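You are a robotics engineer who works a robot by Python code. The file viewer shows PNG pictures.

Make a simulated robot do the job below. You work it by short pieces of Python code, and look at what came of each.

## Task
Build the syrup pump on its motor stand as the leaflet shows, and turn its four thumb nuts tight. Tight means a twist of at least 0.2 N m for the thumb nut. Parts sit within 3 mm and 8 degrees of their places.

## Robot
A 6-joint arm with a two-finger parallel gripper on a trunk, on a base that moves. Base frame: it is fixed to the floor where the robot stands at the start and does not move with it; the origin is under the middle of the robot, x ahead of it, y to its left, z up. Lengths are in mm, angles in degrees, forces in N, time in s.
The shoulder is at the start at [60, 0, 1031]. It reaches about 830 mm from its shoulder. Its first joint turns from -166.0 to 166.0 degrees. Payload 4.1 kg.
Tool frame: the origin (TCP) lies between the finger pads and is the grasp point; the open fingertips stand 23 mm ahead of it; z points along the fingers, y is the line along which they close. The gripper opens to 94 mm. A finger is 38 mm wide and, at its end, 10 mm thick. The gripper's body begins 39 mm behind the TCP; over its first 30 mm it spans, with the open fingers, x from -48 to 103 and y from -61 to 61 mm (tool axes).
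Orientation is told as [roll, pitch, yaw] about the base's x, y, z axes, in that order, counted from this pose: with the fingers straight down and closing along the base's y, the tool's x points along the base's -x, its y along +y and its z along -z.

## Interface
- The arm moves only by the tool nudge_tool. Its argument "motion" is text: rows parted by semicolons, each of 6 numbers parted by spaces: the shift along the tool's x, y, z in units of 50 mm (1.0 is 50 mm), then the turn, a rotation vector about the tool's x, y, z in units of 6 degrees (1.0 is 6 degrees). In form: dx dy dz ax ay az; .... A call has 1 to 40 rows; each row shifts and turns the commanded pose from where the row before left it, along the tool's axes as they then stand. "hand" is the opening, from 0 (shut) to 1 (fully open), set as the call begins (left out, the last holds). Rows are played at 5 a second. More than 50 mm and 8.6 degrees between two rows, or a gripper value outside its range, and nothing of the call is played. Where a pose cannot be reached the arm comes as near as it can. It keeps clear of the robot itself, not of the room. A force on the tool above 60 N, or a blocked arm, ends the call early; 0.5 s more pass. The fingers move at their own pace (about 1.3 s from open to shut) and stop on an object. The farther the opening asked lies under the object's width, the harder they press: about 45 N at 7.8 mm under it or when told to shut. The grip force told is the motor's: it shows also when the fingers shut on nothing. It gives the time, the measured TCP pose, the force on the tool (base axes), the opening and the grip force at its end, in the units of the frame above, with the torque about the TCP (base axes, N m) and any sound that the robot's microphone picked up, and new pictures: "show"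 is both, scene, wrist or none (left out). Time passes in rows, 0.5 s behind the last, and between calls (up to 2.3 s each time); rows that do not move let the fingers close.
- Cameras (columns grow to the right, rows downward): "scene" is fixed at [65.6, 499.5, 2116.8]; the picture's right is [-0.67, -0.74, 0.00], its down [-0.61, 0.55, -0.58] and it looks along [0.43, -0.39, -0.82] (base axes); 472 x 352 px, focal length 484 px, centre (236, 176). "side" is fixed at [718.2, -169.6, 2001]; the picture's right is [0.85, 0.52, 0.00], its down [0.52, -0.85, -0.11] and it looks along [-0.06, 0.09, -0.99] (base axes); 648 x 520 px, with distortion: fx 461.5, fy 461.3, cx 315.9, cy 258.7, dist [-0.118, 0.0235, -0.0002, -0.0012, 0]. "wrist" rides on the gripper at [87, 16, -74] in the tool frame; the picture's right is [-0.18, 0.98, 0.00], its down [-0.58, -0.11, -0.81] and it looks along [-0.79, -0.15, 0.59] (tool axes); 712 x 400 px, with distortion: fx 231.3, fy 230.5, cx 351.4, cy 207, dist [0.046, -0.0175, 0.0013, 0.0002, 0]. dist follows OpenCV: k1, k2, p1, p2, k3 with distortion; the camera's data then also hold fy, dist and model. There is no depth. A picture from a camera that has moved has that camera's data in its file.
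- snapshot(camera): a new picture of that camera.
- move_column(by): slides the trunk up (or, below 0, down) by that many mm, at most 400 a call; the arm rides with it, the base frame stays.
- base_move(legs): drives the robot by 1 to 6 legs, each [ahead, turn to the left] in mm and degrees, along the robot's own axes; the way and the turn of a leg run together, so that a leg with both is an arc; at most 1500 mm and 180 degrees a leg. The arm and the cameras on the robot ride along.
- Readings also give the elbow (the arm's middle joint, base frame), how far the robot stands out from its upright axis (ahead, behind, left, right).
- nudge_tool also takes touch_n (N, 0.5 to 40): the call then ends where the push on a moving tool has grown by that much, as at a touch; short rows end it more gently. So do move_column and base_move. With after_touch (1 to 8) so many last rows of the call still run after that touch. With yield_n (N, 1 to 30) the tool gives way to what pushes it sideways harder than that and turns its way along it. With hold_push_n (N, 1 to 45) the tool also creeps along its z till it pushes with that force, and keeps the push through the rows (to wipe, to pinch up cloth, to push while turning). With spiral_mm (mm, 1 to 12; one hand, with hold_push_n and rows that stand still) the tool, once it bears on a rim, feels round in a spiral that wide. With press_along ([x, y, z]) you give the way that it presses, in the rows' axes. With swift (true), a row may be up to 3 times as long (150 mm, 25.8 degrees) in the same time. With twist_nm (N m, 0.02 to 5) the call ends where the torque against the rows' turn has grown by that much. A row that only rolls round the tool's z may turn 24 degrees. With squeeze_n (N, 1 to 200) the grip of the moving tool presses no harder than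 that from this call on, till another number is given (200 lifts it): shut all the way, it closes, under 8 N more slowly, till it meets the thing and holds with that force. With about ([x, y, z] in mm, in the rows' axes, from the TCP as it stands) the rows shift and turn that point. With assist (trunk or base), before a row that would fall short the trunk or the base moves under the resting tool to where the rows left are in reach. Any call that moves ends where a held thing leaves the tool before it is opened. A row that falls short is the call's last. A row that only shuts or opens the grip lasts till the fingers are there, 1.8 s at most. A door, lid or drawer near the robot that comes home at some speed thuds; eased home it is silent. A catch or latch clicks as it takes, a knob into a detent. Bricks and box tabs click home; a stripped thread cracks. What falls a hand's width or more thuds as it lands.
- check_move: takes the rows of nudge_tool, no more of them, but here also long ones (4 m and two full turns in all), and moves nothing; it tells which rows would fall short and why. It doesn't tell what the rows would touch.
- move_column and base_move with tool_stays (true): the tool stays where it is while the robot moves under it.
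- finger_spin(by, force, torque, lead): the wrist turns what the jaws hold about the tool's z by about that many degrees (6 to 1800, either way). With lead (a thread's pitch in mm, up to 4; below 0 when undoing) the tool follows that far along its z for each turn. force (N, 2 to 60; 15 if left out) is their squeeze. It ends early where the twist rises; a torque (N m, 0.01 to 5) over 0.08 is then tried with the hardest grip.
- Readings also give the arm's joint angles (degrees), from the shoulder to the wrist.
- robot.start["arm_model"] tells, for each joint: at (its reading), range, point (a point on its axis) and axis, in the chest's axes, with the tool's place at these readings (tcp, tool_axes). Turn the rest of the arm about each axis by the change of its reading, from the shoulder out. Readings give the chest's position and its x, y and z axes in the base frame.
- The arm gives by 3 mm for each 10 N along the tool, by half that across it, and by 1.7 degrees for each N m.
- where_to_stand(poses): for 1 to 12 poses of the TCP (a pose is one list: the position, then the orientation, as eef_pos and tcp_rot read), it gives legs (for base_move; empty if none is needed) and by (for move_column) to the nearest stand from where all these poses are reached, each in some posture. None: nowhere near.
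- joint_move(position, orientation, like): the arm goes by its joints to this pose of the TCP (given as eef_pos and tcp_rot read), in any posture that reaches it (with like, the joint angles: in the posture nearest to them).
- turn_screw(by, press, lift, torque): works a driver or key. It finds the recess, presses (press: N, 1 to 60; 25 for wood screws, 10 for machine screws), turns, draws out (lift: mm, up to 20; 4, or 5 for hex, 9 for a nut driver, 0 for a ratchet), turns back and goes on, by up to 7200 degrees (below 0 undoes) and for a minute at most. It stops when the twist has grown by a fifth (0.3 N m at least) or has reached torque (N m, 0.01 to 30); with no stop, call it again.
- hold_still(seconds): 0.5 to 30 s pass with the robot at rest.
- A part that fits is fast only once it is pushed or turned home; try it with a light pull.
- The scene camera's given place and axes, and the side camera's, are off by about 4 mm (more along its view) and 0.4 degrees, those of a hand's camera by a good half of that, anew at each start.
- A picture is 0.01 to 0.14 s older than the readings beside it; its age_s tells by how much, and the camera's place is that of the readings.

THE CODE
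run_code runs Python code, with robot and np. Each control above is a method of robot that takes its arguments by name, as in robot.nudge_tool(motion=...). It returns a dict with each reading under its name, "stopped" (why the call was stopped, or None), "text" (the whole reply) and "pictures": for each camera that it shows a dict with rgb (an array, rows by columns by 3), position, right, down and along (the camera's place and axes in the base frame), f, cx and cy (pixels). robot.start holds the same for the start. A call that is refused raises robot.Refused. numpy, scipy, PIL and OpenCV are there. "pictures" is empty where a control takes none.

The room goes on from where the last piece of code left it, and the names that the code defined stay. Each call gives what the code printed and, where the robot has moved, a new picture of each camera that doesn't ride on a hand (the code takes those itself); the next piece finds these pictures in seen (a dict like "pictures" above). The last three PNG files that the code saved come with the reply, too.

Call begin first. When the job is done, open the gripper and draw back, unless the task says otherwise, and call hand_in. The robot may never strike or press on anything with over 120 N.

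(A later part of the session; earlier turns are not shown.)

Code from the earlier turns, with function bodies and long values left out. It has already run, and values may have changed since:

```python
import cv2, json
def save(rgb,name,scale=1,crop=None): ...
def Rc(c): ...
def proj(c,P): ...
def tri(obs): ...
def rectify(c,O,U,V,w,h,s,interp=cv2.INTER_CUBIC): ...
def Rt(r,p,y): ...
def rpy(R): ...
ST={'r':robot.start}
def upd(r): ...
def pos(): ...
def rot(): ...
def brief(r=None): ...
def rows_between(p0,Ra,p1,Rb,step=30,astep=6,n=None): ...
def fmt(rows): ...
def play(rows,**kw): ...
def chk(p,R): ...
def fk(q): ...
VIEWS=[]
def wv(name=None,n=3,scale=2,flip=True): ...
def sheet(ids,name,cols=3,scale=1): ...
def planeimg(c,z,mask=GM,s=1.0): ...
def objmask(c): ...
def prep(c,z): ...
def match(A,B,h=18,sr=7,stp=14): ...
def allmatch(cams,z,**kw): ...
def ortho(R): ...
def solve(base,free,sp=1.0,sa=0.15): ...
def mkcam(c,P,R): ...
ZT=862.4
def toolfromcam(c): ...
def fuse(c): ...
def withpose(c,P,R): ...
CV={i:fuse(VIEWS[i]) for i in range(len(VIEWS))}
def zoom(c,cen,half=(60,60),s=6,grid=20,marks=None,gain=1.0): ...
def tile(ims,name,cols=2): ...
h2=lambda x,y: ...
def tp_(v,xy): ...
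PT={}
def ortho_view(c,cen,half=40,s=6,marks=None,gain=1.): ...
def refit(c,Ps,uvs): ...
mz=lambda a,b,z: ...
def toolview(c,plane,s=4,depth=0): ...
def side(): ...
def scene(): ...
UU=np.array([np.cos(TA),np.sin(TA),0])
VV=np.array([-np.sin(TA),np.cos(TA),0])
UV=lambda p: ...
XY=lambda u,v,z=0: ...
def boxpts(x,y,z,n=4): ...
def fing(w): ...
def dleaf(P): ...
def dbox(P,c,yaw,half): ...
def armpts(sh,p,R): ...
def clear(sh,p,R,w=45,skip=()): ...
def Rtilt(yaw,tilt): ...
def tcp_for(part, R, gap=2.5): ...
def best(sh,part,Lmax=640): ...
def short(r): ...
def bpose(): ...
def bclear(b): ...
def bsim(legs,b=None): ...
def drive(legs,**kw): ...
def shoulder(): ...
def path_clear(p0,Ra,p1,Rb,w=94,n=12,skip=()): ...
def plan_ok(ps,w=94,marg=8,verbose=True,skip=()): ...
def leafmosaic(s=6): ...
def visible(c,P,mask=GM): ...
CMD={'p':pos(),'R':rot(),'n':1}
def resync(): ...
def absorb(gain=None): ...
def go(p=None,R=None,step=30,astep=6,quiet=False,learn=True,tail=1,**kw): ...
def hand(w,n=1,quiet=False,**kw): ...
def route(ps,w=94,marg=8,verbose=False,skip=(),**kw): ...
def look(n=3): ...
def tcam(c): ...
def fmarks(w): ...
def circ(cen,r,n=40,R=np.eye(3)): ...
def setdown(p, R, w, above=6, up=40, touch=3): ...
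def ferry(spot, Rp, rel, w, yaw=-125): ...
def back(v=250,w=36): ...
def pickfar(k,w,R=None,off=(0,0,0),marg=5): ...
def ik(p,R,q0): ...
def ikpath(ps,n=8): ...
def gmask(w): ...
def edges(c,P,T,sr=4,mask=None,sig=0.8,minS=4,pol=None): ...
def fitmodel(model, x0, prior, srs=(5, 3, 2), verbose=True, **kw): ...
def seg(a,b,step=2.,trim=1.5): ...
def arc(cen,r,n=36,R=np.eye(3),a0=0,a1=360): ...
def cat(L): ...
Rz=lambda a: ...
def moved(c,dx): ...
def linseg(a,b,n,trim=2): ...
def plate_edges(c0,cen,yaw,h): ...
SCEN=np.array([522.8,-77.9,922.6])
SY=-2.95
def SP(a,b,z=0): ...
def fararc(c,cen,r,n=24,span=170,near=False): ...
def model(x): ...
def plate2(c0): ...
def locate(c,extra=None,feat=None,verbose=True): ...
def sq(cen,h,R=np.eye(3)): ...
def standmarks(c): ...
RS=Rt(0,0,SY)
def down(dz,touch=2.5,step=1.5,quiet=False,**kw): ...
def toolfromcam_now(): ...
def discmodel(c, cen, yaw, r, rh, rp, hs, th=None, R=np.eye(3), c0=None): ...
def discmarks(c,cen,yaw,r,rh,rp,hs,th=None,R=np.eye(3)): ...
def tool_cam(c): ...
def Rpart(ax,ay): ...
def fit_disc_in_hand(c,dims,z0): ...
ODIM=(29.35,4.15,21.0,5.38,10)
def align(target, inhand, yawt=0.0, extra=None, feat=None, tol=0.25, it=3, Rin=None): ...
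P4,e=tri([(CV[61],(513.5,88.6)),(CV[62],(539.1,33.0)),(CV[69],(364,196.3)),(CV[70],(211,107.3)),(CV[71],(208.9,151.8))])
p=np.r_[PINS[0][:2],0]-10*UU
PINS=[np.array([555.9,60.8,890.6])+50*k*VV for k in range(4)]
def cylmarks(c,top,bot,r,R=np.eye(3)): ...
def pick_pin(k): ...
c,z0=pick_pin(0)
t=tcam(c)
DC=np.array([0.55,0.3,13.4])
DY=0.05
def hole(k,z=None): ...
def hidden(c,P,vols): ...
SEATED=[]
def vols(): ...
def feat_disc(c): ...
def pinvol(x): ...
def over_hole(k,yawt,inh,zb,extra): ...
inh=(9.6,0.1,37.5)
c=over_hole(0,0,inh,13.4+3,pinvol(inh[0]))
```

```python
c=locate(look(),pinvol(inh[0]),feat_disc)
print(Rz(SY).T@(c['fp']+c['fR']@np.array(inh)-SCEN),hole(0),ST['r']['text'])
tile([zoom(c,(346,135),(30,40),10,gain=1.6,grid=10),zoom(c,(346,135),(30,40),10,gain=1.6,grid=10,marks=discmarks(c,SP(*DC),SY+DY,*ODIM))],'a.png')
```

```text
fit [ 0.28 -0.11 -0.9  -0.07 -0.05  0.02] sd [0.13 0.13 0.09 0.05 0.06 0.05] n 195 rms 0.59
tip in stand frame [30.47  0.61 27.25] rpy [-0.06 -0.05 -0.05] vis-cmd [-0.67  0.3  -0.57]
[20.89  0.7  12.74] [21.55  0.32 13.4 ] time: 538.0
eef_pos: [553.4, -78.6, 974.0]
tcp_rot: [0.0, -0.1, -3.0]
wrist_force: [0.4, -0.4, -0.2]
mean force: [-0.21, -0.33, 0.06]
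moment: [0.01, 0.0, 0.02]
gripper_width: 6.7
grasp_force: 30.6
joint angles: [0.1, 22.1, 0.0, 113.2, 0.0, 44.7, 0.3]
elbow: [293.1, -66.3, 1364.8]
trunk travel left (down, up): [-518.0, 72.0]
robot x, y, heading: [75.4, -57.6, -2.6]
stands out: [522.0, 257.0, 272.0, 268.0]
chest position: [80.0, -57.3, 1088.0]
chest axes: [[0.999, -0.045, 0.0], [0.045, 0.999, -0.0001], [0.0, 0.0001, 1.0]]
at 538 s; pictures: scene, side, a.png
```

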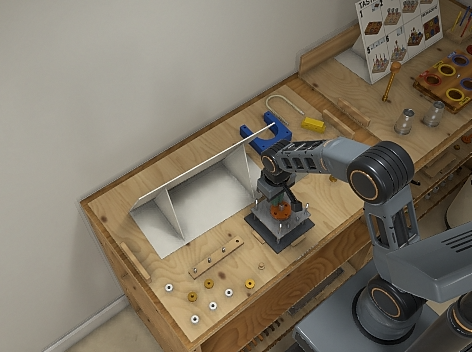

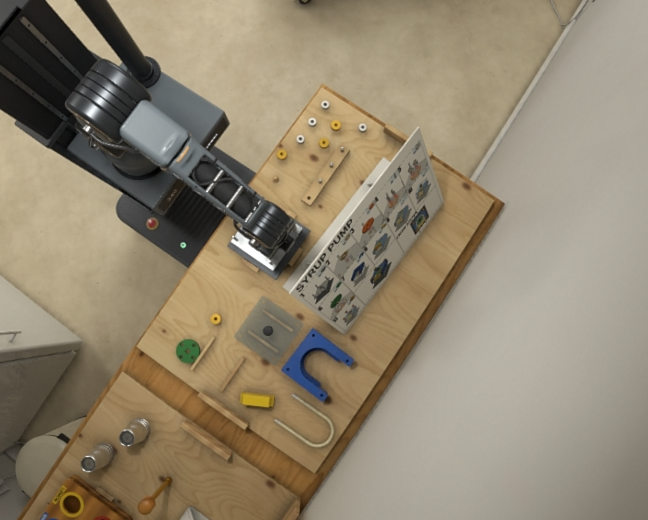

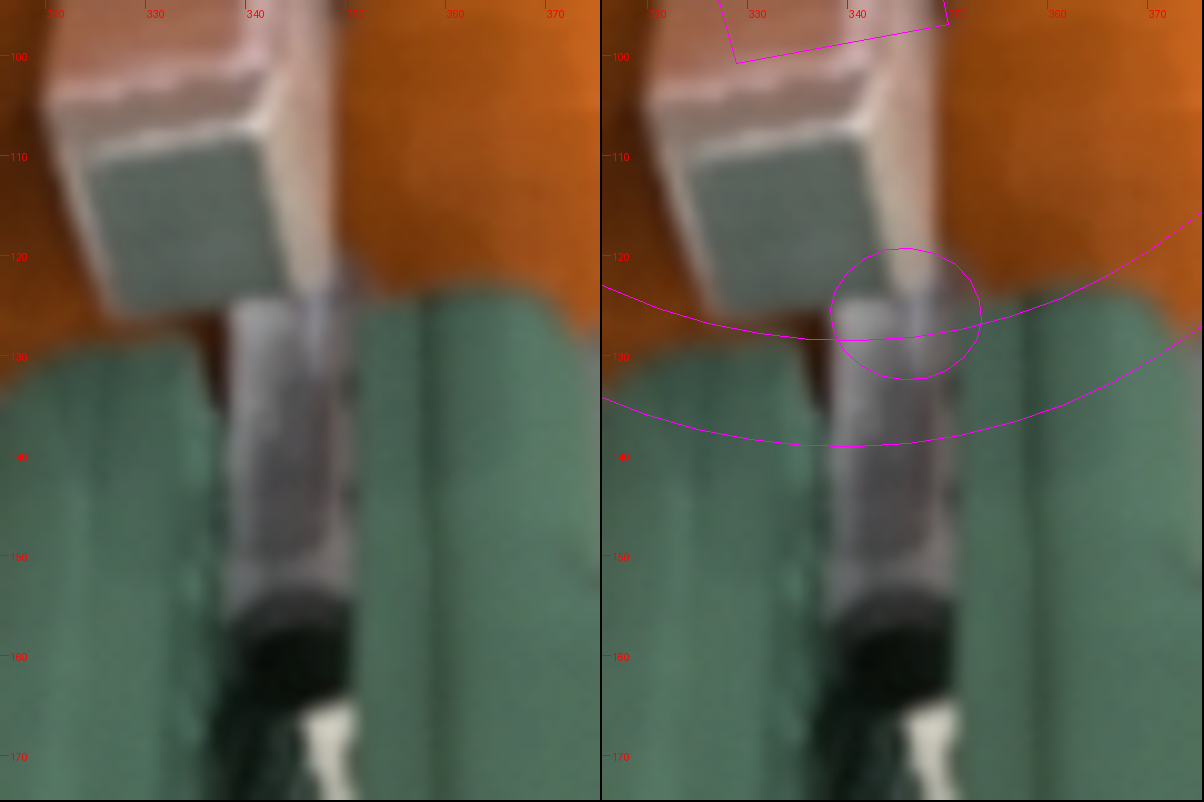

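```python
go(CMD['p']+Rz(SY)@np.array([0.9,-0.5,0]),quiet=True,learn=False)
r=down(10,5,0.6)
c=locate(look(),pinvol(inh[0]),feat_disc)
print(Rz(SY).T@(c['fp']+c['fR']@np.array(inh)-SCEN),hole(0),ST['r'].get('mean force'))
tile([zoom(c,(346,135),(30,40),10,gain=1.6,grid=10,marks=discmarks(c,SP(*DC),SY+DY,*ODIM))],'a.png')
```

```text
down TOUCH  z 966.1 tip over plate 20.5 F [0.1, 0.4, 0.6] M [0.0, 0.01, -0.01] w 6.7 []
fit [ 0.29  0.21  0.15 -0.11 -0.12 -0.01] sd [0.11 0.12 0.09 0.05 0.05 0.04] n 203 rms 0.59
tip in stand frame [30.83  0.2  20.97] rpy [-0.12 -0.18 -0.1 ] vis-cmd [-1.26  0.44  0.45]
[21.28  0.29  6.43] [21.55  0.32 13.4 ] [0.01, -0.42, 0.39]
at 543 s; pictures: scene, side, a.png
```

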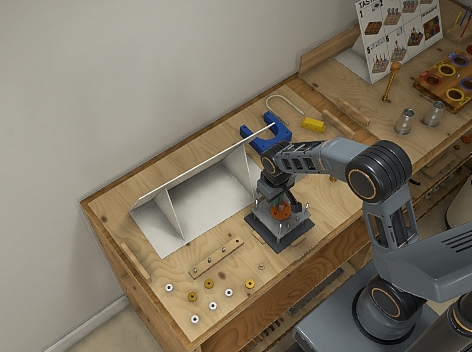

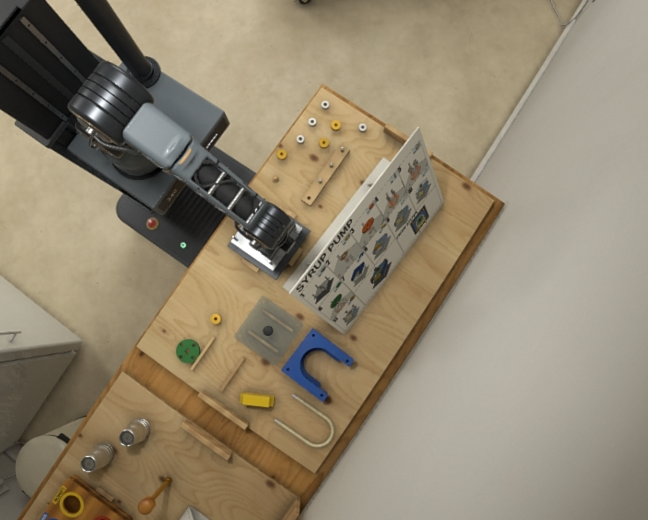

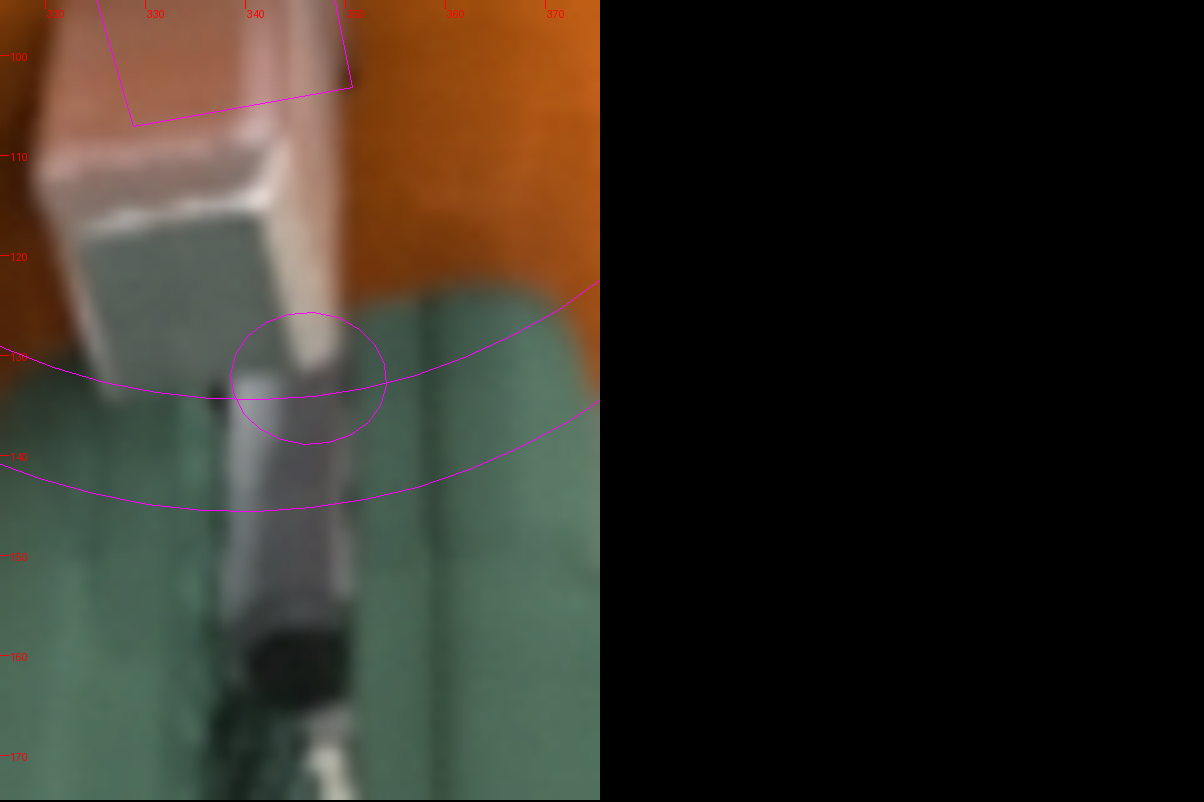

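```python
def insert(target,inh,zseat,extra,feat,touch=3,tries=5,step=0.6,slack=1.0):
    for k in range(tries):
        zb=(CMD['p']+CMD['R']@np.array(inh)-SCEN)[2]
        r=down(max(zb-zseat+3,3),touch if k==0 else touch+2,step)
        c=locate(look(),extra,feat,verbose=False); q=Rz(SY).T@(c['fp']+c['fR']@np.array(inh)-SCEN); e=np.array(target[:2])-q[:2]
        print('  part at',q,'err',e,'meanF',ST['r'].get('mean force')); c['q']=q
        CMD['p'][2]=c['fp'][2]
        if q[2]<zseat+slack: return c,True
        go(CMD['p']+Rz(SY)@np.r_[e*1.3,0],quiet=True,learn=False)
    return c,False
def release(w,up=50):
    hand(w,n=2,quiet=True); go(CMD['p']+[0,0,20],step=5,quiet=True,learn=False); go(CMD['p']+[0,0,up-20],step=15,quiet=True)
release(15); SEATED.append((0,4.3,35))
c=look(); z1=zoom(c,(350,100),(70,60),5)
go(np.r_[CMD['p'][:2],1028],quiet=True)
c,z0=pick_pin(1);t=tcam(c)
tile([z1,z0,zoom(c,(348,135),(36,44),8,grid=10,gain=1.5,marks=cylmarks(t,(9.6,0.1,10.4),(9.6,0.1,36.6),4))],'a.png',3)
```

```text
t 554.2 pos [567.8, 111.0, 899.9] rot [-0.1, -0.1, -3.0] F [0.1, 0.9, 0.4] M [-0.01, 0.02, 0.0] w 6.8 g 31.4 | stop: None ['mean force: [-0.1, -0.04, 0.2]', "joints allow a turn about the tool's z of: [140.0, -190.0]"]
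at 558 s; pictures: scene, side
```

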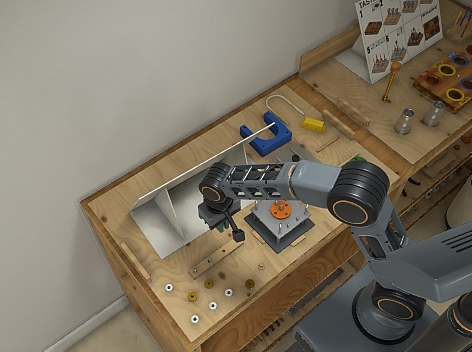

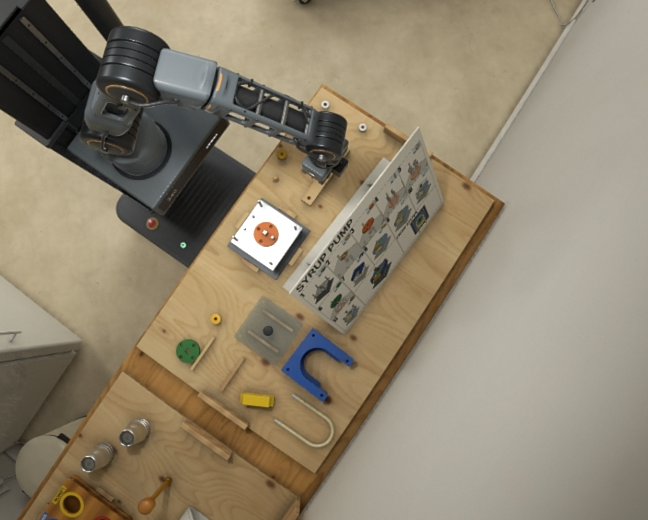

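```python
def tile(ims,name,cols=2):
    rows=[]
    for i in range(0,len(ims),cols):
        h=max(a.shape[0] for a in ims[i:i+cols]);rows.append(np.hstack([np.pad(a,((0,h-a.shape[0]+2),(0,2),(0,0))) for a in ims[i:i+cols]]))
    w=max(r.shape[1] for r in rows);im=np.vstack([np.pad(r,((0,0),(0,w-r.shape[1]),(0,0))) for r in rows])
    save(im,name,min(1,1900/max(im.shape[:2])))
tile([z1,z0,zoom(c,(348,135),(36,44),8,grid=10,gain=1.5,marks=cylmarks(t,(9.6,0.1,10.4),(9.6,0.1,36.6),4))],'a.png',3)
```

```text
at 558 s; pictures: a.png
```

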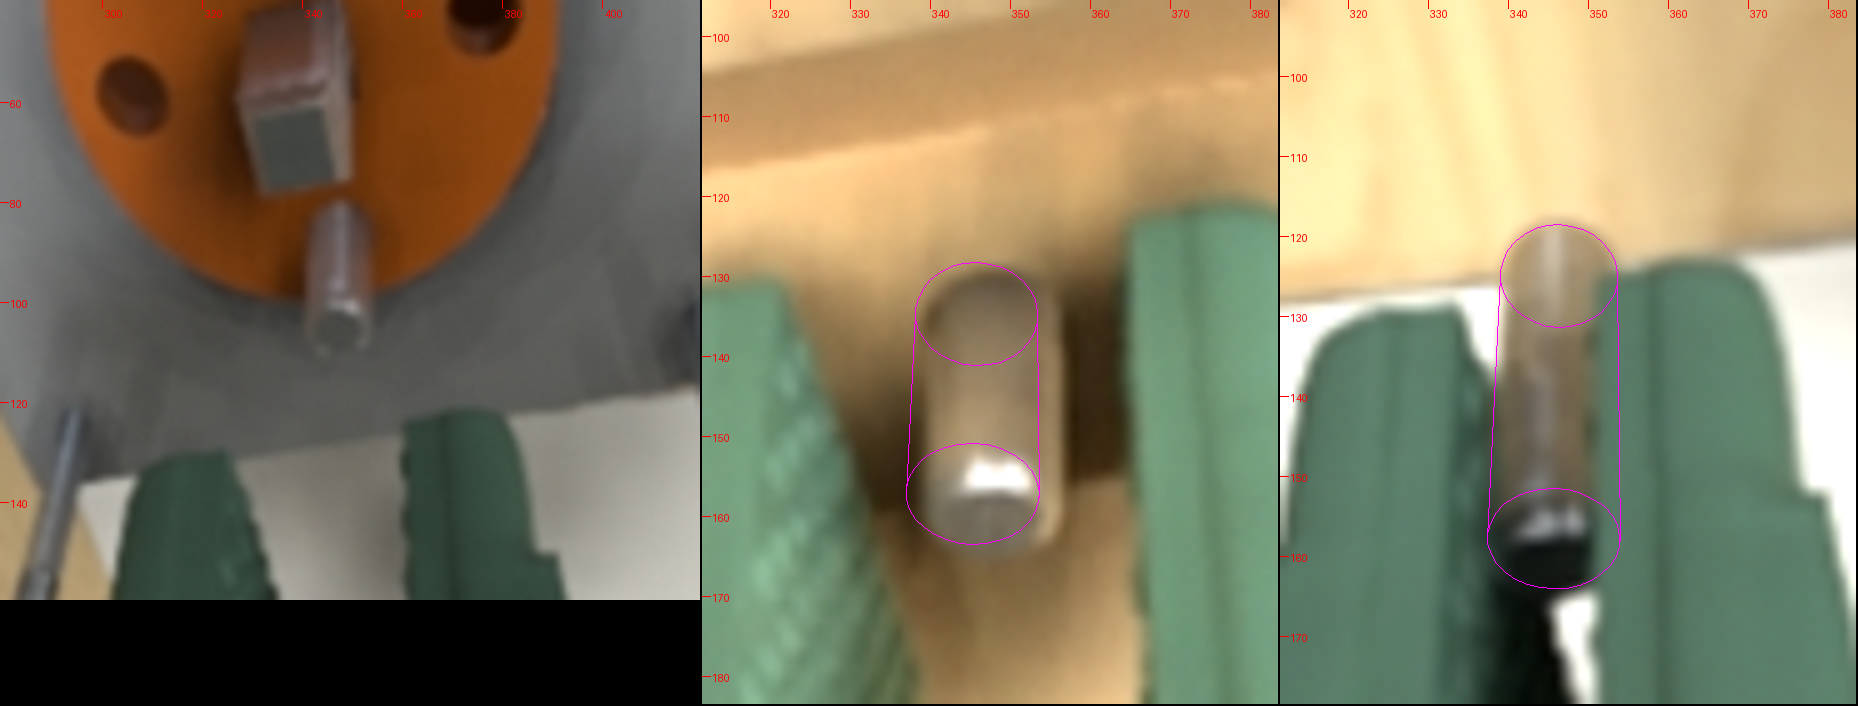

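```python
def place_pin(k,yawt,inh):
    c=over_hole(k,yawt,inh,13.4+3,pinvol(inh[0]))
    z=zoom(c,(350,110),(70,60),5,gain=1.3,marks=discmarks(c,SP(*DC),SY+DY,*ODIM))
    c,ok=insert(hole(k),inh,6.4,pinvol(inh[0]),feat_disc)
    assert ok
    release(15); SEATED.append((k,4.3,35))
    c=look(); z1=zoom(c,(350,100),(70,60),5,gain=1.3)
    go(np.r_[CMD['p'][:2],1028],quiet=True)
    if abs(yawt)>100: go(None,Rt(0,0,SY+yawt/2),quiet=True)
    return [z,z1]
zs=place_pin(2,160,(9.7,0.1,37.5))
c,z0=pick_pin(2);t=tcam(c)
tile(zs+[z0,zoom(c,(348,135),(36,44),8,grid=10,gain=1.5,marks=cylmarks(t,(9.6,0.1,10.4),(9.6,0.1,36.6),4))],'a.png',2)
```

```text
tip in stand frame [-29.69   3.09  31.09] rpy [ -0.07  -0.22 159.99] vis-cmd [-0.2  -0.34  0.49]
  part at [-20.66  -0.29  16.55] err [0.21 0.57] rot err [-0.15 -0.18  0.01]
tip in stand frame [-29.69   4.07  31.02] rpy [ -0.04  -0.26 160.  ] vis-cmd [-0.36  0.09  0.42]
  part at [-20.66   0.69  16.48] err [ 0.21 -0.41] rot err [-0.14 -0.22  0.  ]
tip in stand frame [-29.69   4.08  31.06] rpy [ -0.04  -0.26 159.99] vis-cmd [-0.56  0.53  0.46]
  part at [-20.67   0.7   16.52] err [ 0.22 -0.42] rot err [-0.14 -0.23  0.01]
down TOUCH  z 972.2 tip over plate 26.6 F [0.8, -0.3, 0.4] M [-0.01, 0.01, -0.04] w 6.8 []
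tip in stand frame [-29.34   3.46  27.63] rpy [ -0.13  -0.36 160.01] vis-cmd [-0.22 -0.17  1.05]
  part at [-20.33   0.11  13.07] err [-0.12  0.17] meanF [-0.32, -0.12, -0.14]
down TOUCH  z 966.6 tip over plate 21.0 F [0.3, 0.6, 0.7] M [0.0, 0.02, 0.0] w 6.8 []
tip in stand frame [-29.25   3.52  21.06] rpy [ -0.23  -0.31 160.06] vis-cmd [-0.02 -0.37  0.1 ]
  part at [-20.22   0.2    6.51] err [-0.23  0.09] meanF [0.1, 0.36, 0.4]
t 592.1 pos [571.2, 161.5, 902.7] rot [0.0, -0.2, -3.1] F [-0.4, 0.0, 0.2] M [-0.02, -0.02, -0.02] w 6.4 g 31.6 | stop: None ['mean force: [0.04, -0.09, 0.01]', "joints allow a turn about the tool's z of: [140.0, -200.0]"]
at 596 s; pictures: scene, side, a.png
```

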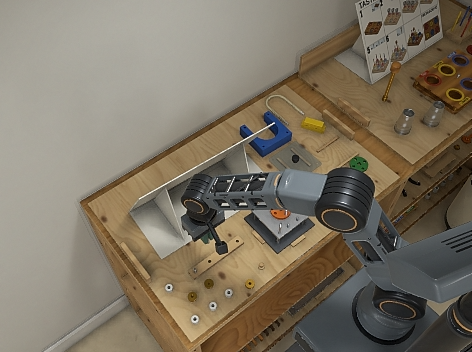

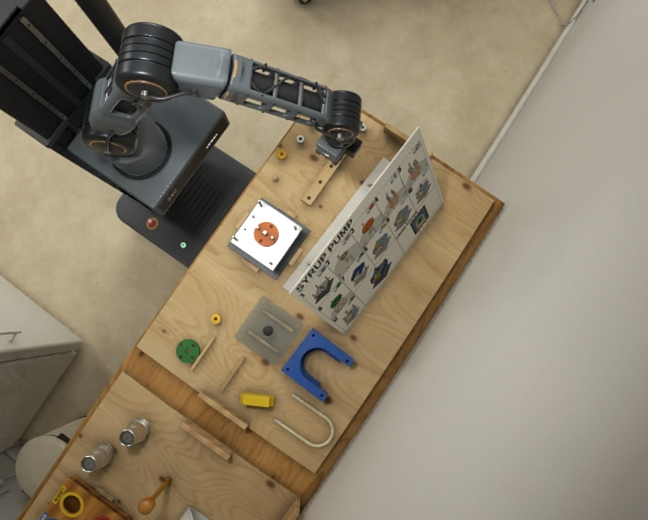

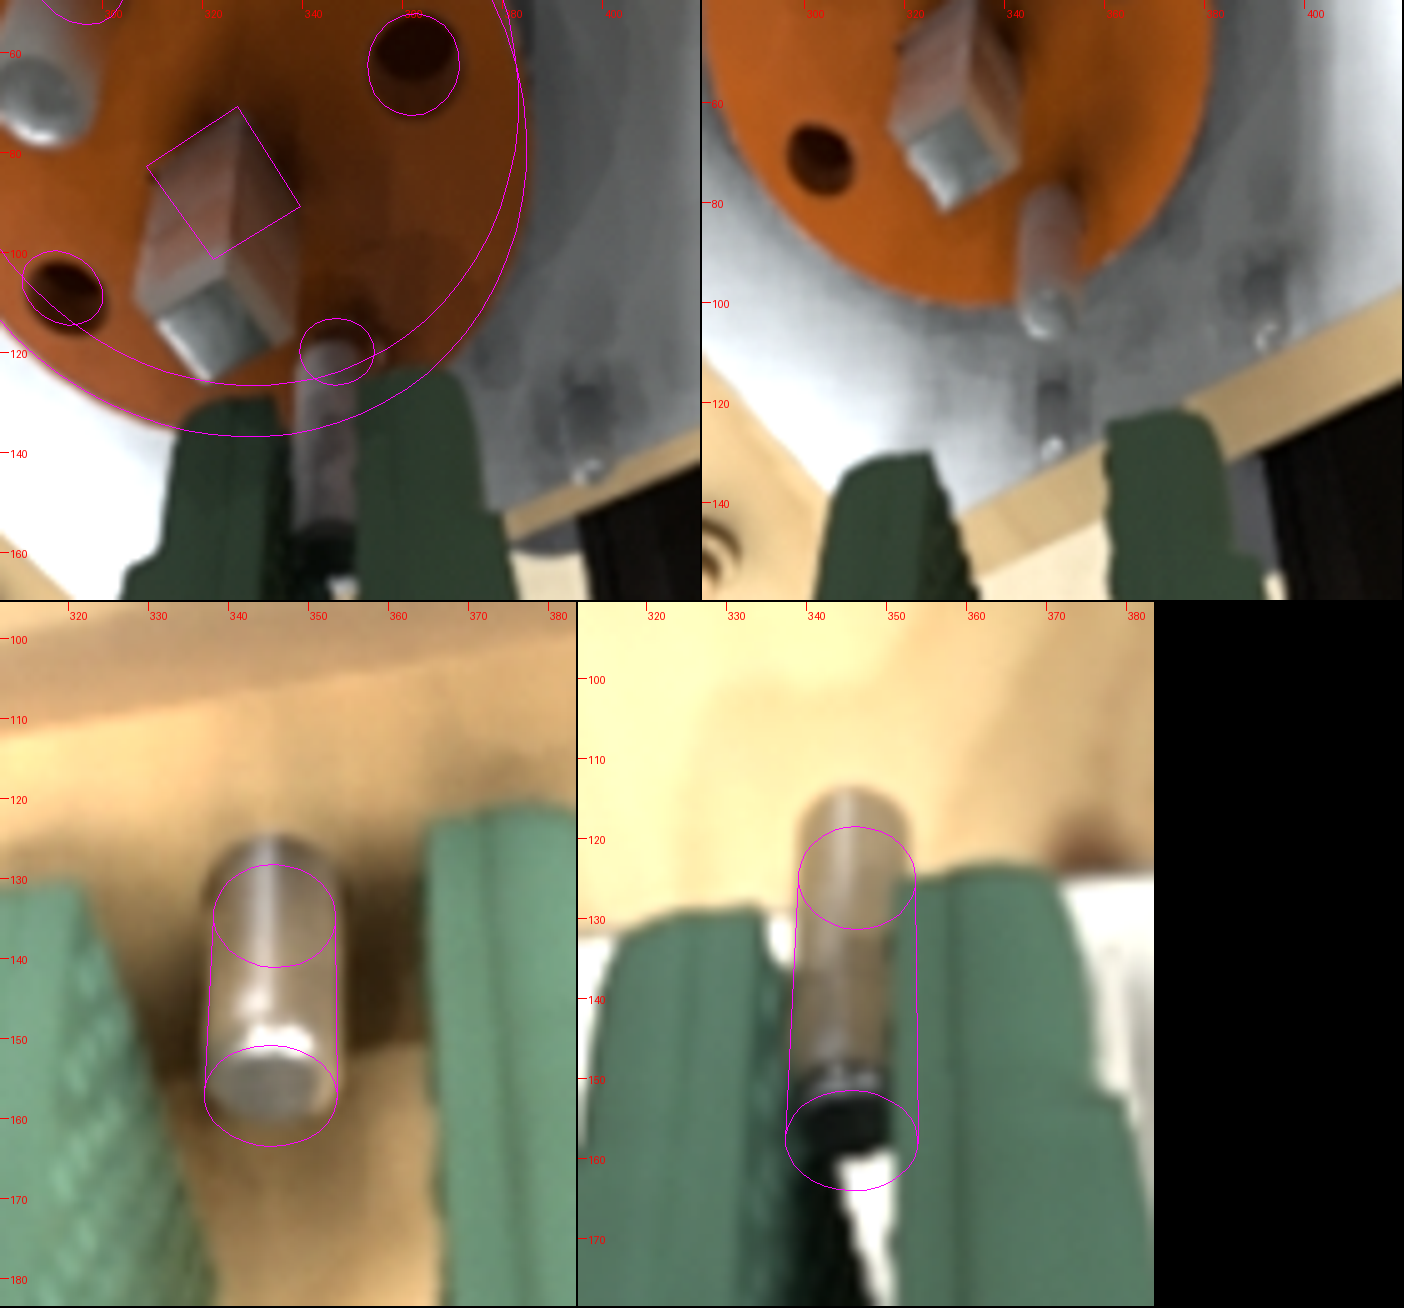

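```python
def pin_inhand(c0,vbot):
    zb=37.5+(c0['fp'][2]-900.0)
    t=tcam(c0);f=lambda x:proj(t,circ((x,0.1,zb-0.9),4,90))[:,1].min()-vbot
    from scipy.optimize import brentq
    return (brentq(f,3,17),0.1,zb)
ids=[i for i in range(len(VIEWS)) if 'w' in VIEWS[i] and abs(VIEWS[i]['w']-20)<1.5 and abs(VIEWS[i]['cp'][2]-900)<2 and i>72]
for i in ids: print(i,CV[i]['fp'],CV[i]['cp'],CV[i]['tp'])
inh=pin_inhand(CV[ids[-1]],113.7);print(inh, pin_inhand(CV[ids[0]],118.3),pin_inhand(CV[ids[1]],118.0))
def refit_disc(c):
    global DC,DY
    m=gmask(c['w']); 
    def mod(x):
        B=discmodel(c,SP(x[0],x[1],x[2]),SY+x[3],*ODIM);return [(c,B[0][k],B[1][k],m)]
    k=~hidden(c,discmodel(c,SP(*DC),SY+DY,*ODIM)[0],vols())
    x=fitmodel(mod,np.r_[DC,DY],[.5,.5,.2,2],srs=(3,2,1.5));DC=x[:3];DY=x[3]
def over_hole(k,yawt,inh,zb,extra):
    R=Rt(0,0,SY+yawt);h=hole(k)
    p=SP(h[0],h[1],zb)-R@np.array(inh)
    ps=[(np.r_[p[:2],1030],R)]
    if abs(yawt)>100: ps=[(SP(-10,20,108),Rt(0,0,SY+yawt/2))]+ps
    route(ps,w=30,marg=5)
    go(p+[0,0,10],R,step=10,quiet=True);go(p,R,step=4,quiet=True)
    c=locate(look(),extra,verbose=False);refit_disc(c)
    return align(hole(k)[:2],inh,yawt,extra,feat_disc,tol=0.45,it=2)
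zs=place_pin(1,90,inh)
c,z0=pick_pin(3);t=tcam(c)
tile(zs+[z0,zoom(c,(348,135),(36,44),8,grid=10,gain=1.5,marks=cylmarks(t,(9.6,0.1,10.4),(9.6,0.1,36.6),4))],'a.png',2)
```

```text
86 [565.39  60.43 900.03] [565.87  60.38 899.98] [565.6  60.7 899.9]
92 [567.37 109.93 900.11] [568.3  110.31 899.98] [567.8 110.6 900.1]
100 [570.98 160.57 902.28] [570.93 160.38 900.52] [571.1 161.2 902.8]
(11.027412592400236, 0.1, np.float64(39.777635301107466)) (9.75515226272775, 0.1, np.float64(37.53033459850167)) (9.884766396832296, 0.1, np.float64(37.60589748499217))
tip in stand frame [ 0.09 32.51 33.25] rpy [ 0.08  0.08 90.23] vis-cmd [-0.36  0.21  0.12]
fit [ 0.45  0.73 13.7  -0.52] sd [0.05 0.06 0.13 0.26] n 37 rms 0.83
tip in stand frame [ 0.12 32.53 33.24] rpy [ 0.09  0.07 90.25] vis-cmd [-0.32  0.22  0.12]
  part at [ 0.05 21.48 16.47] err [0.6  0.25] rot err [ 0.06 -0.1  -0.25]
tip in stand frame [ 0.76 33.37 33.14] rpy [ 0.08  0.06 90.23] vis-cmd [-0.25  0.81  0.01]
  part at [ 0.68 22.33 16.37] err [-0.04 -0.6 ] rot err [ 0.06 -0.09 -0.23]
down TOUCH  z 975.6 tip over plate 30.0 F [-0.7, -0.8, 1.1] M [-0.05, 0.01, 0.02] w 6.4 []
tip in stand frame [ 0.95 33.48 30.3 ] rpy [ 0.05  0.11 90.21] vis-cmd [-0.07  0.94  0.34]
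  part at [ 0.88 22.42 13.54] err [-0.24 -0.7 ] meanF [0.15, -0.19, 0.35]
down TOUCH  z 968.3 tip over plate 22.7 F [-0.4, -0.4, 0.9] M [0.0, -0.02, -0.01] w 6.4 []
tip in stand frame [ 1.24 32.7  23.51] rpy [ 0.18  0.1  90.27] vis-cmd [0.59 1.02 0.84]
  part at [ 1.14 21.64  6.75] err [-0.5   0.08] meanF [0.08, -0.04, 0.56]
t 624.0 pos [573.6, 210.0, 900.1] rot [-0.2, 0.1, -3.1] F [0.4, 0.0, -0.9] M [-0.01, -0.02, 0.01] w 6.8 g 20.9 | stop: None ['mean force: [0.13, -0.22, -0.06]', "joints allow a turn about the tool's z of: [130.0, -200.0]"]
at 627 s; pictures: scene, side, a.png
```

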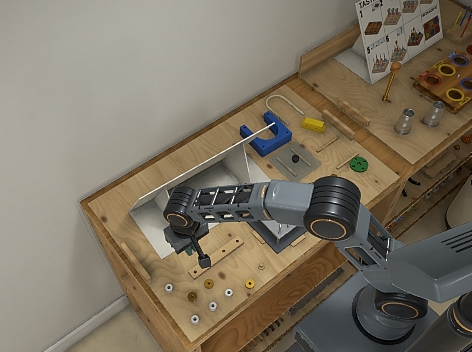

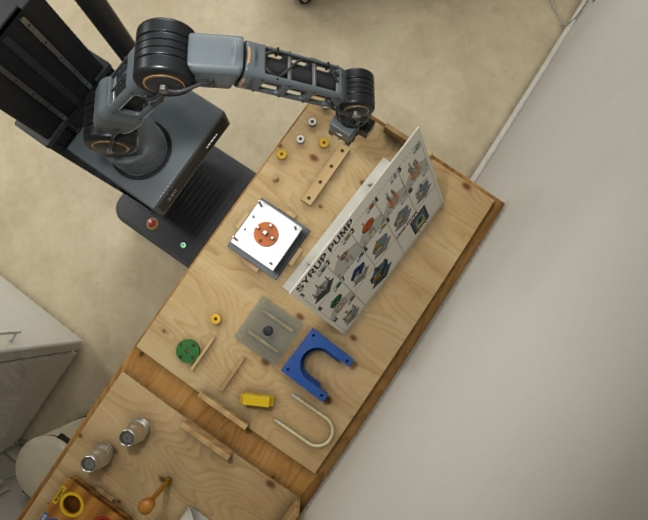

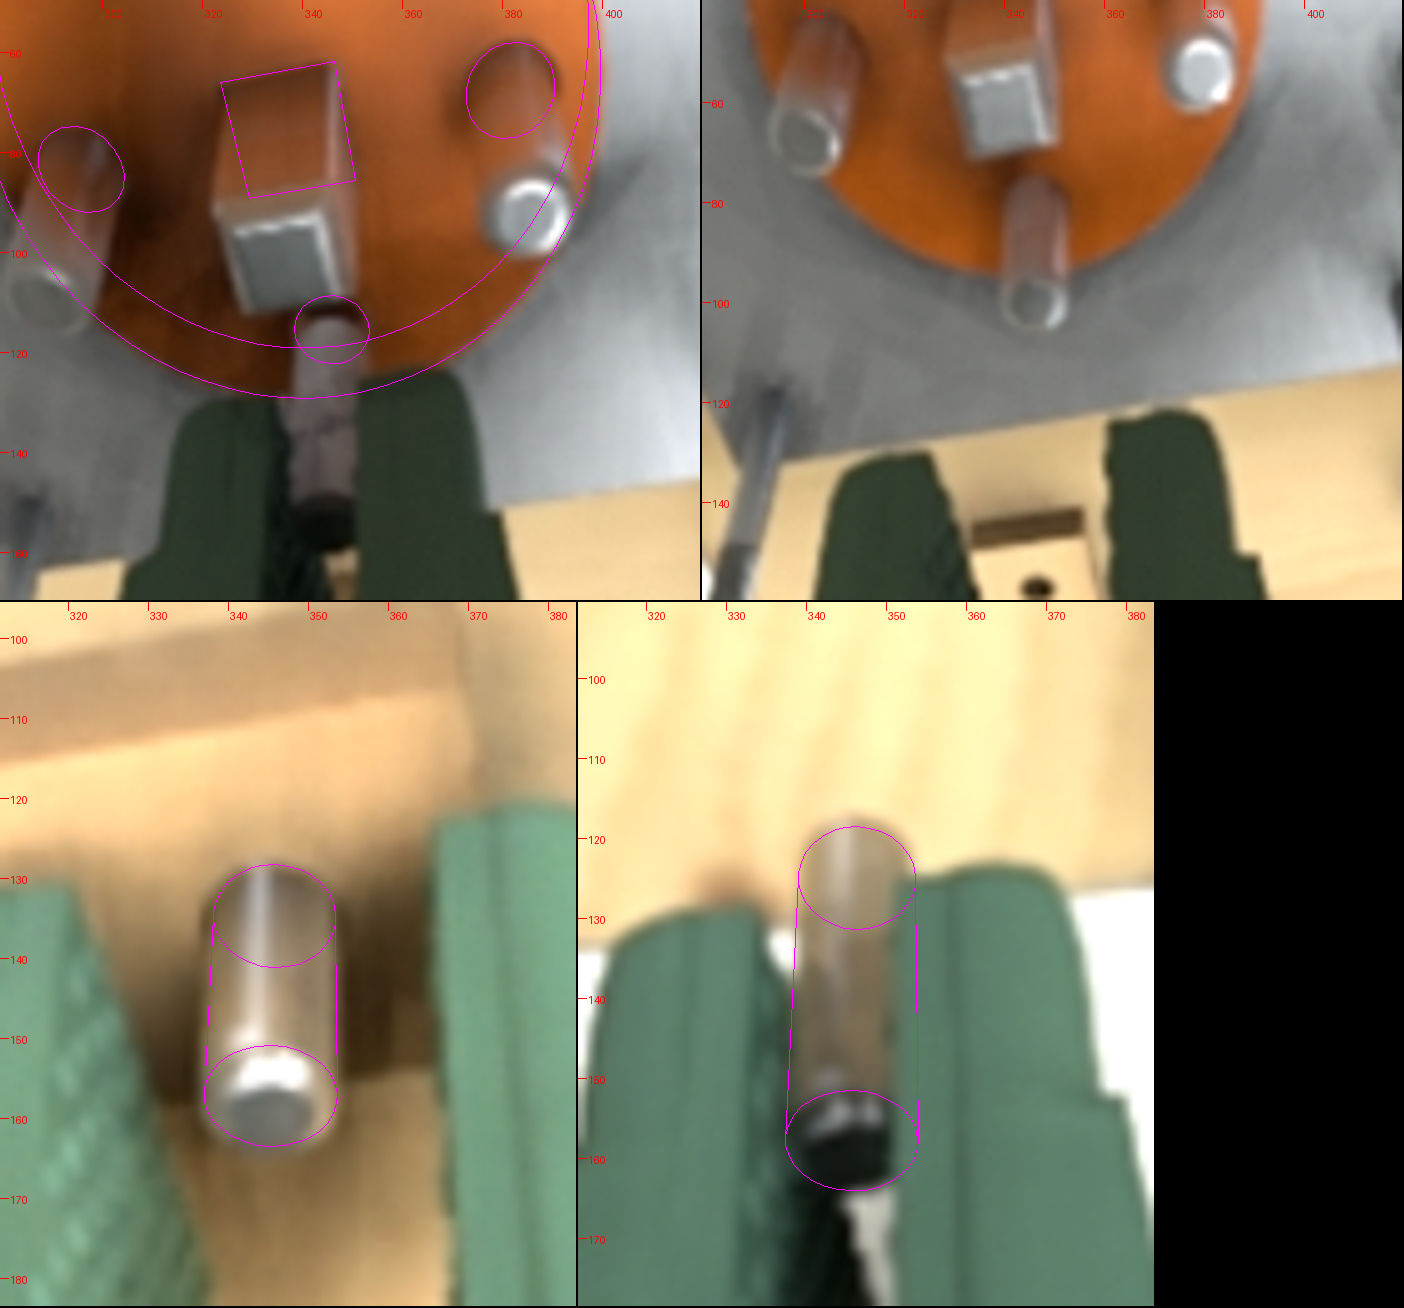

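```python
inh=pin_inhand(CV[len(VIEWS)-2],117.6);print(inh)
zs=place_pin(3,-90,inh)
go(SP(0,0,105),RS,quiet=True); hand(60,quiet=True); c=locate(look()); zs.append(zoom(c,(350,100),(70,60),5,gain=1.2))
route([(XY(480,230,1025),RS),(XY(480,260,965),RS)],w=60); c=look()
ROL=[XY(445,205),XY(445,260),XY(445,315),XY(560,320)];NUT=[np.r_[PT['nutA'][:2],0],XY(500,230),XY(500,285),np.r_[PT['nutB'][:2],0]]
tile(zs,'a.png',2)
tile([ortho_view(CV[i],np.r_[P[:2],875.4],16,7) for P in ROL for i in (70,71,72,c['id'])],'b.png',8)
```

```text
(9.898639716017934, 0.1, np.float64(37.947463935897986))
tip in stand frame [  0.1  -30.36  31.79] rpy [  0.     0.19 -89.92] vis-cmd [-0.27 -0.09  0.37]
fit [-0.11 -0.21 13.76 -0.52] sd [0.08 0.07 0.14 2.  ] n 18 rms 0.56
tip in stand frame [  0.16 -30.32  31.84] rpy [ -0.01   0.15 -89.91] vis-cmd [-0.2  -0.04  0.42]
  part at [  0.24 -20.38  16.92] err [-0.54 -0.82] rot err [-0.15 -0.   -0.09]
tip in stand frame [ -1.27 -30.45  31.75] rpy [  0.03   0.19 -89.88] vis-cmd [-1.07  0.68  0.33]
  part at [ -1.18 -20.51  16.83] err [ 0.88 -0.7 ] rot err [-0.19  0.03 -0.12]
down TOUCH  z 967.6 tip over plate 22.0 F [-0.9, 0.3, 1.4] M [0.03, 0.01, 0.05] w 6.8 []
tip in stand frame [ -0.68 -30.95  21.41] rpy [ -0.2    0.26 -89.96] vis-cmd [-0.42  0.13 -0.62]
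  part at [ -0.64 -20.98   6.51] err [ 0.34 -0.23] meanF [-0.19, -0.03, 0.22]
fit [ 0.08  0.24  0.   -0.02  0.01 -0.04] sd [0.35 0.32 0.2  0.08 0.08 0.06] n 152 rms 0.81
tip in stand frame [-0.17  0.63 82.41] rpy [-0.15 -0.11 -0.13] vis-cmd [-0.24  0.54  0.15]
at 653 s; pictures: scene, side, a.png, b.png
```

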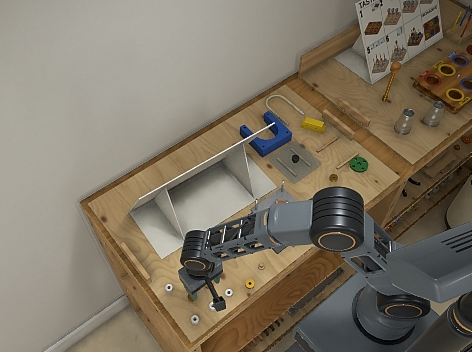

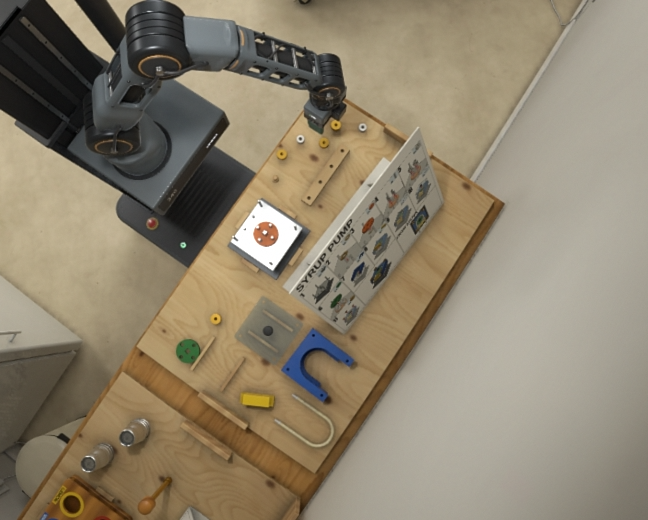

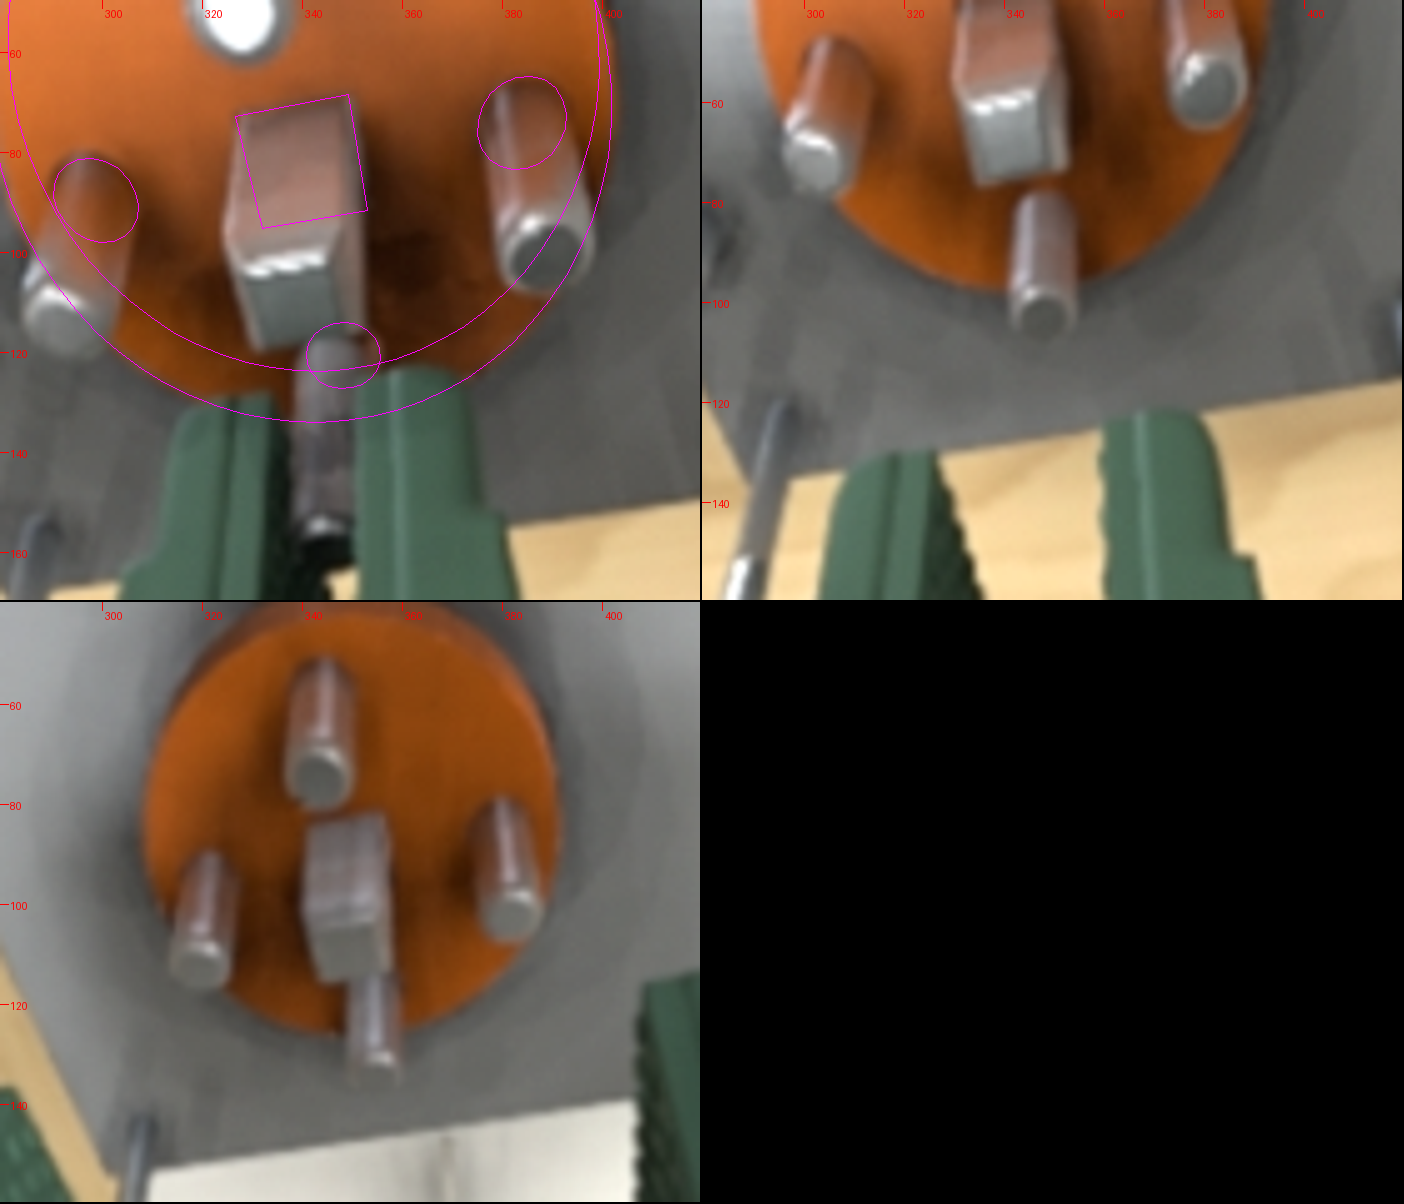

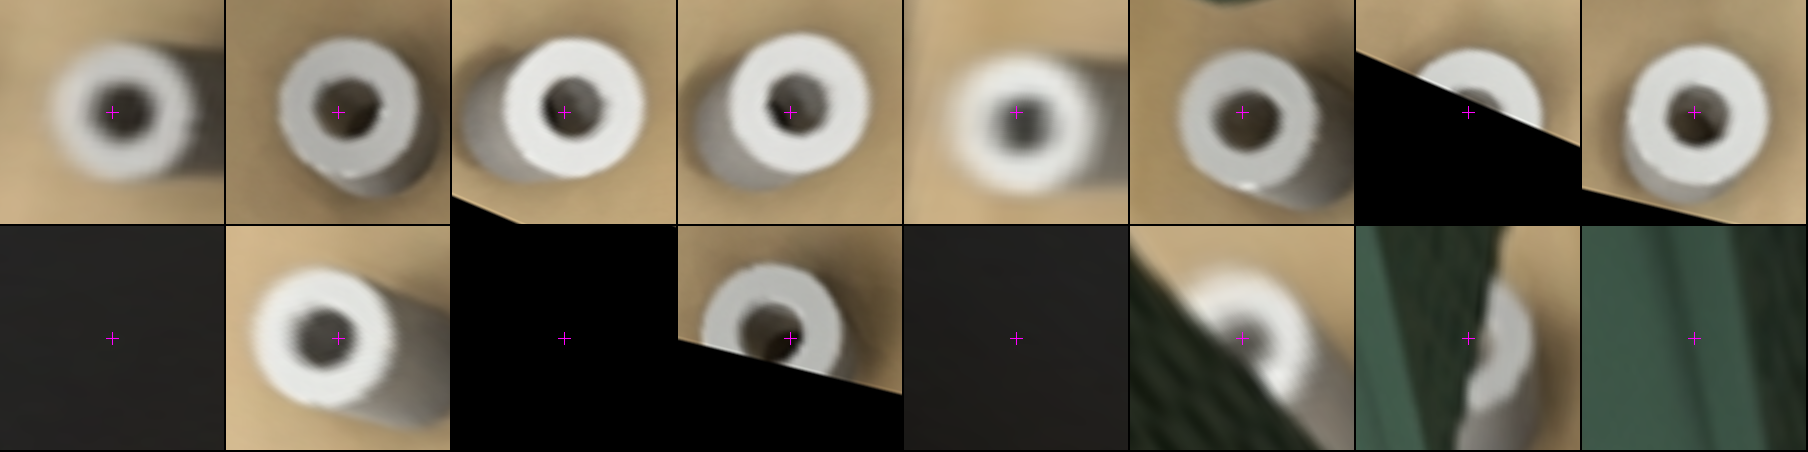

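```python
ROL=[XY(445,205)+[0.8,-1.4,0],XY(445,260)+[-0.8,-0.5,0],XY(445,315)+[0.3,2.4,0],XY(560,320)+[-0.5,0,0]]
def ringmodel(cam,cen,r,rh,th,R=np.eye(3),side=True):
    d=R.T@(np.array(cen)-cam['position']);a=np.degrees(np.arctan2(d[1],d[0]))
    L=[arc(cen,r,24,R,a-75,a+75),arc(cen,rh,16,R),arc(np.array(cen)+R@np.array([0,0,-th]),r,16,R,a+180-65,a+180+65)]
    return cat(L)
def find_ring(P,r,rh,th):
    c=look();c['_f']=c['rgb'].astype(np.float32);m=gmask(c['w'])
    x=fitmodel(lambda x:[(c,*ringmodel(c,np.r_[x,ZT+th],r,rh,th),m)],P[:2],[3,3],srs=(5,3,1.5),minS=2)
    return c,x
def pick_ring(P,xo,r,rh,th,w,gap=3,R=None,sq_=20):
    R=RS if R is None else R
    p=np.r_[P[:2],ZT+gap+23]-xo*R[:,0]
    hand(w,quiet=True)
    route([(np.r_[p[:2],max(CMD['p'][2],960)],R),(p+[0,0,24],R)],w=w,marg=5)
    c,x=find_ring(P,r,rh,th)
    off=c['fp']-CMD['p']; p=np.r_[x,ZT+gap+23]-xo*R[:,0]-off
    rr=go(p,R,touch_n=4,quiet=True,learn=False); assert not rr['stopped']
    rr=hand(0,n=3,squeeze_n=sq_,quiet=True); assert abs(rr['gripper_width']-2*r)<3
    c0=look()
    go(p+[0,0,25],R,step=8,quiet=True); go(np.r_[p[:2],1030],R,quiet=True)
    c=look(4);t=tool_cam(c);zt=c0['fp'][2]-ZT-th
    x=fitmodel(lambda x:[(t,*ringmodel(t,x[:3],r,rh,th,Rpart(0,x[3])),gmask(c['w']+1))],[xo,0.1,zt,0],[2,.3,.5,1.5],srs=(4,2,1.5),minS=2)
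    Rp=Rpart(0,x[3]);bot=x[:3]+Rp@np.array([0,0,-th])
    z=zoom(c,proj(t,x[:3]+[0,0,4]),(40,40),8,grid=10,gain=1.4,marks=[proj(t,circ(x[:3],r,40,Rp)),proj(t,circ(x[:3],rh,30,Rp)),proj(t,circ(bot,r,40,Rp))])
    print('in hand: top',x,'bottom',bot,'z from pose',zt)
    return bot,z
inh,z=pick_ring(ROL[0],13,10,4.45,13,32); save(z,'a.png')
```

```text
fit [456.44 181.84] sd [0.04 0.05] n 55 rms 0.60
fit [12.89  0.18 13.51 -0.23] sd [0.19 0.07 0.24 0.56] n 41 rms 0.52
in hand: top [12.89  0.18 13.51 -0.23] bottom [12.84  0.18 26.51] z from pose 12.984361716291573
at 664 s; pictures: scene, side, a.png
```

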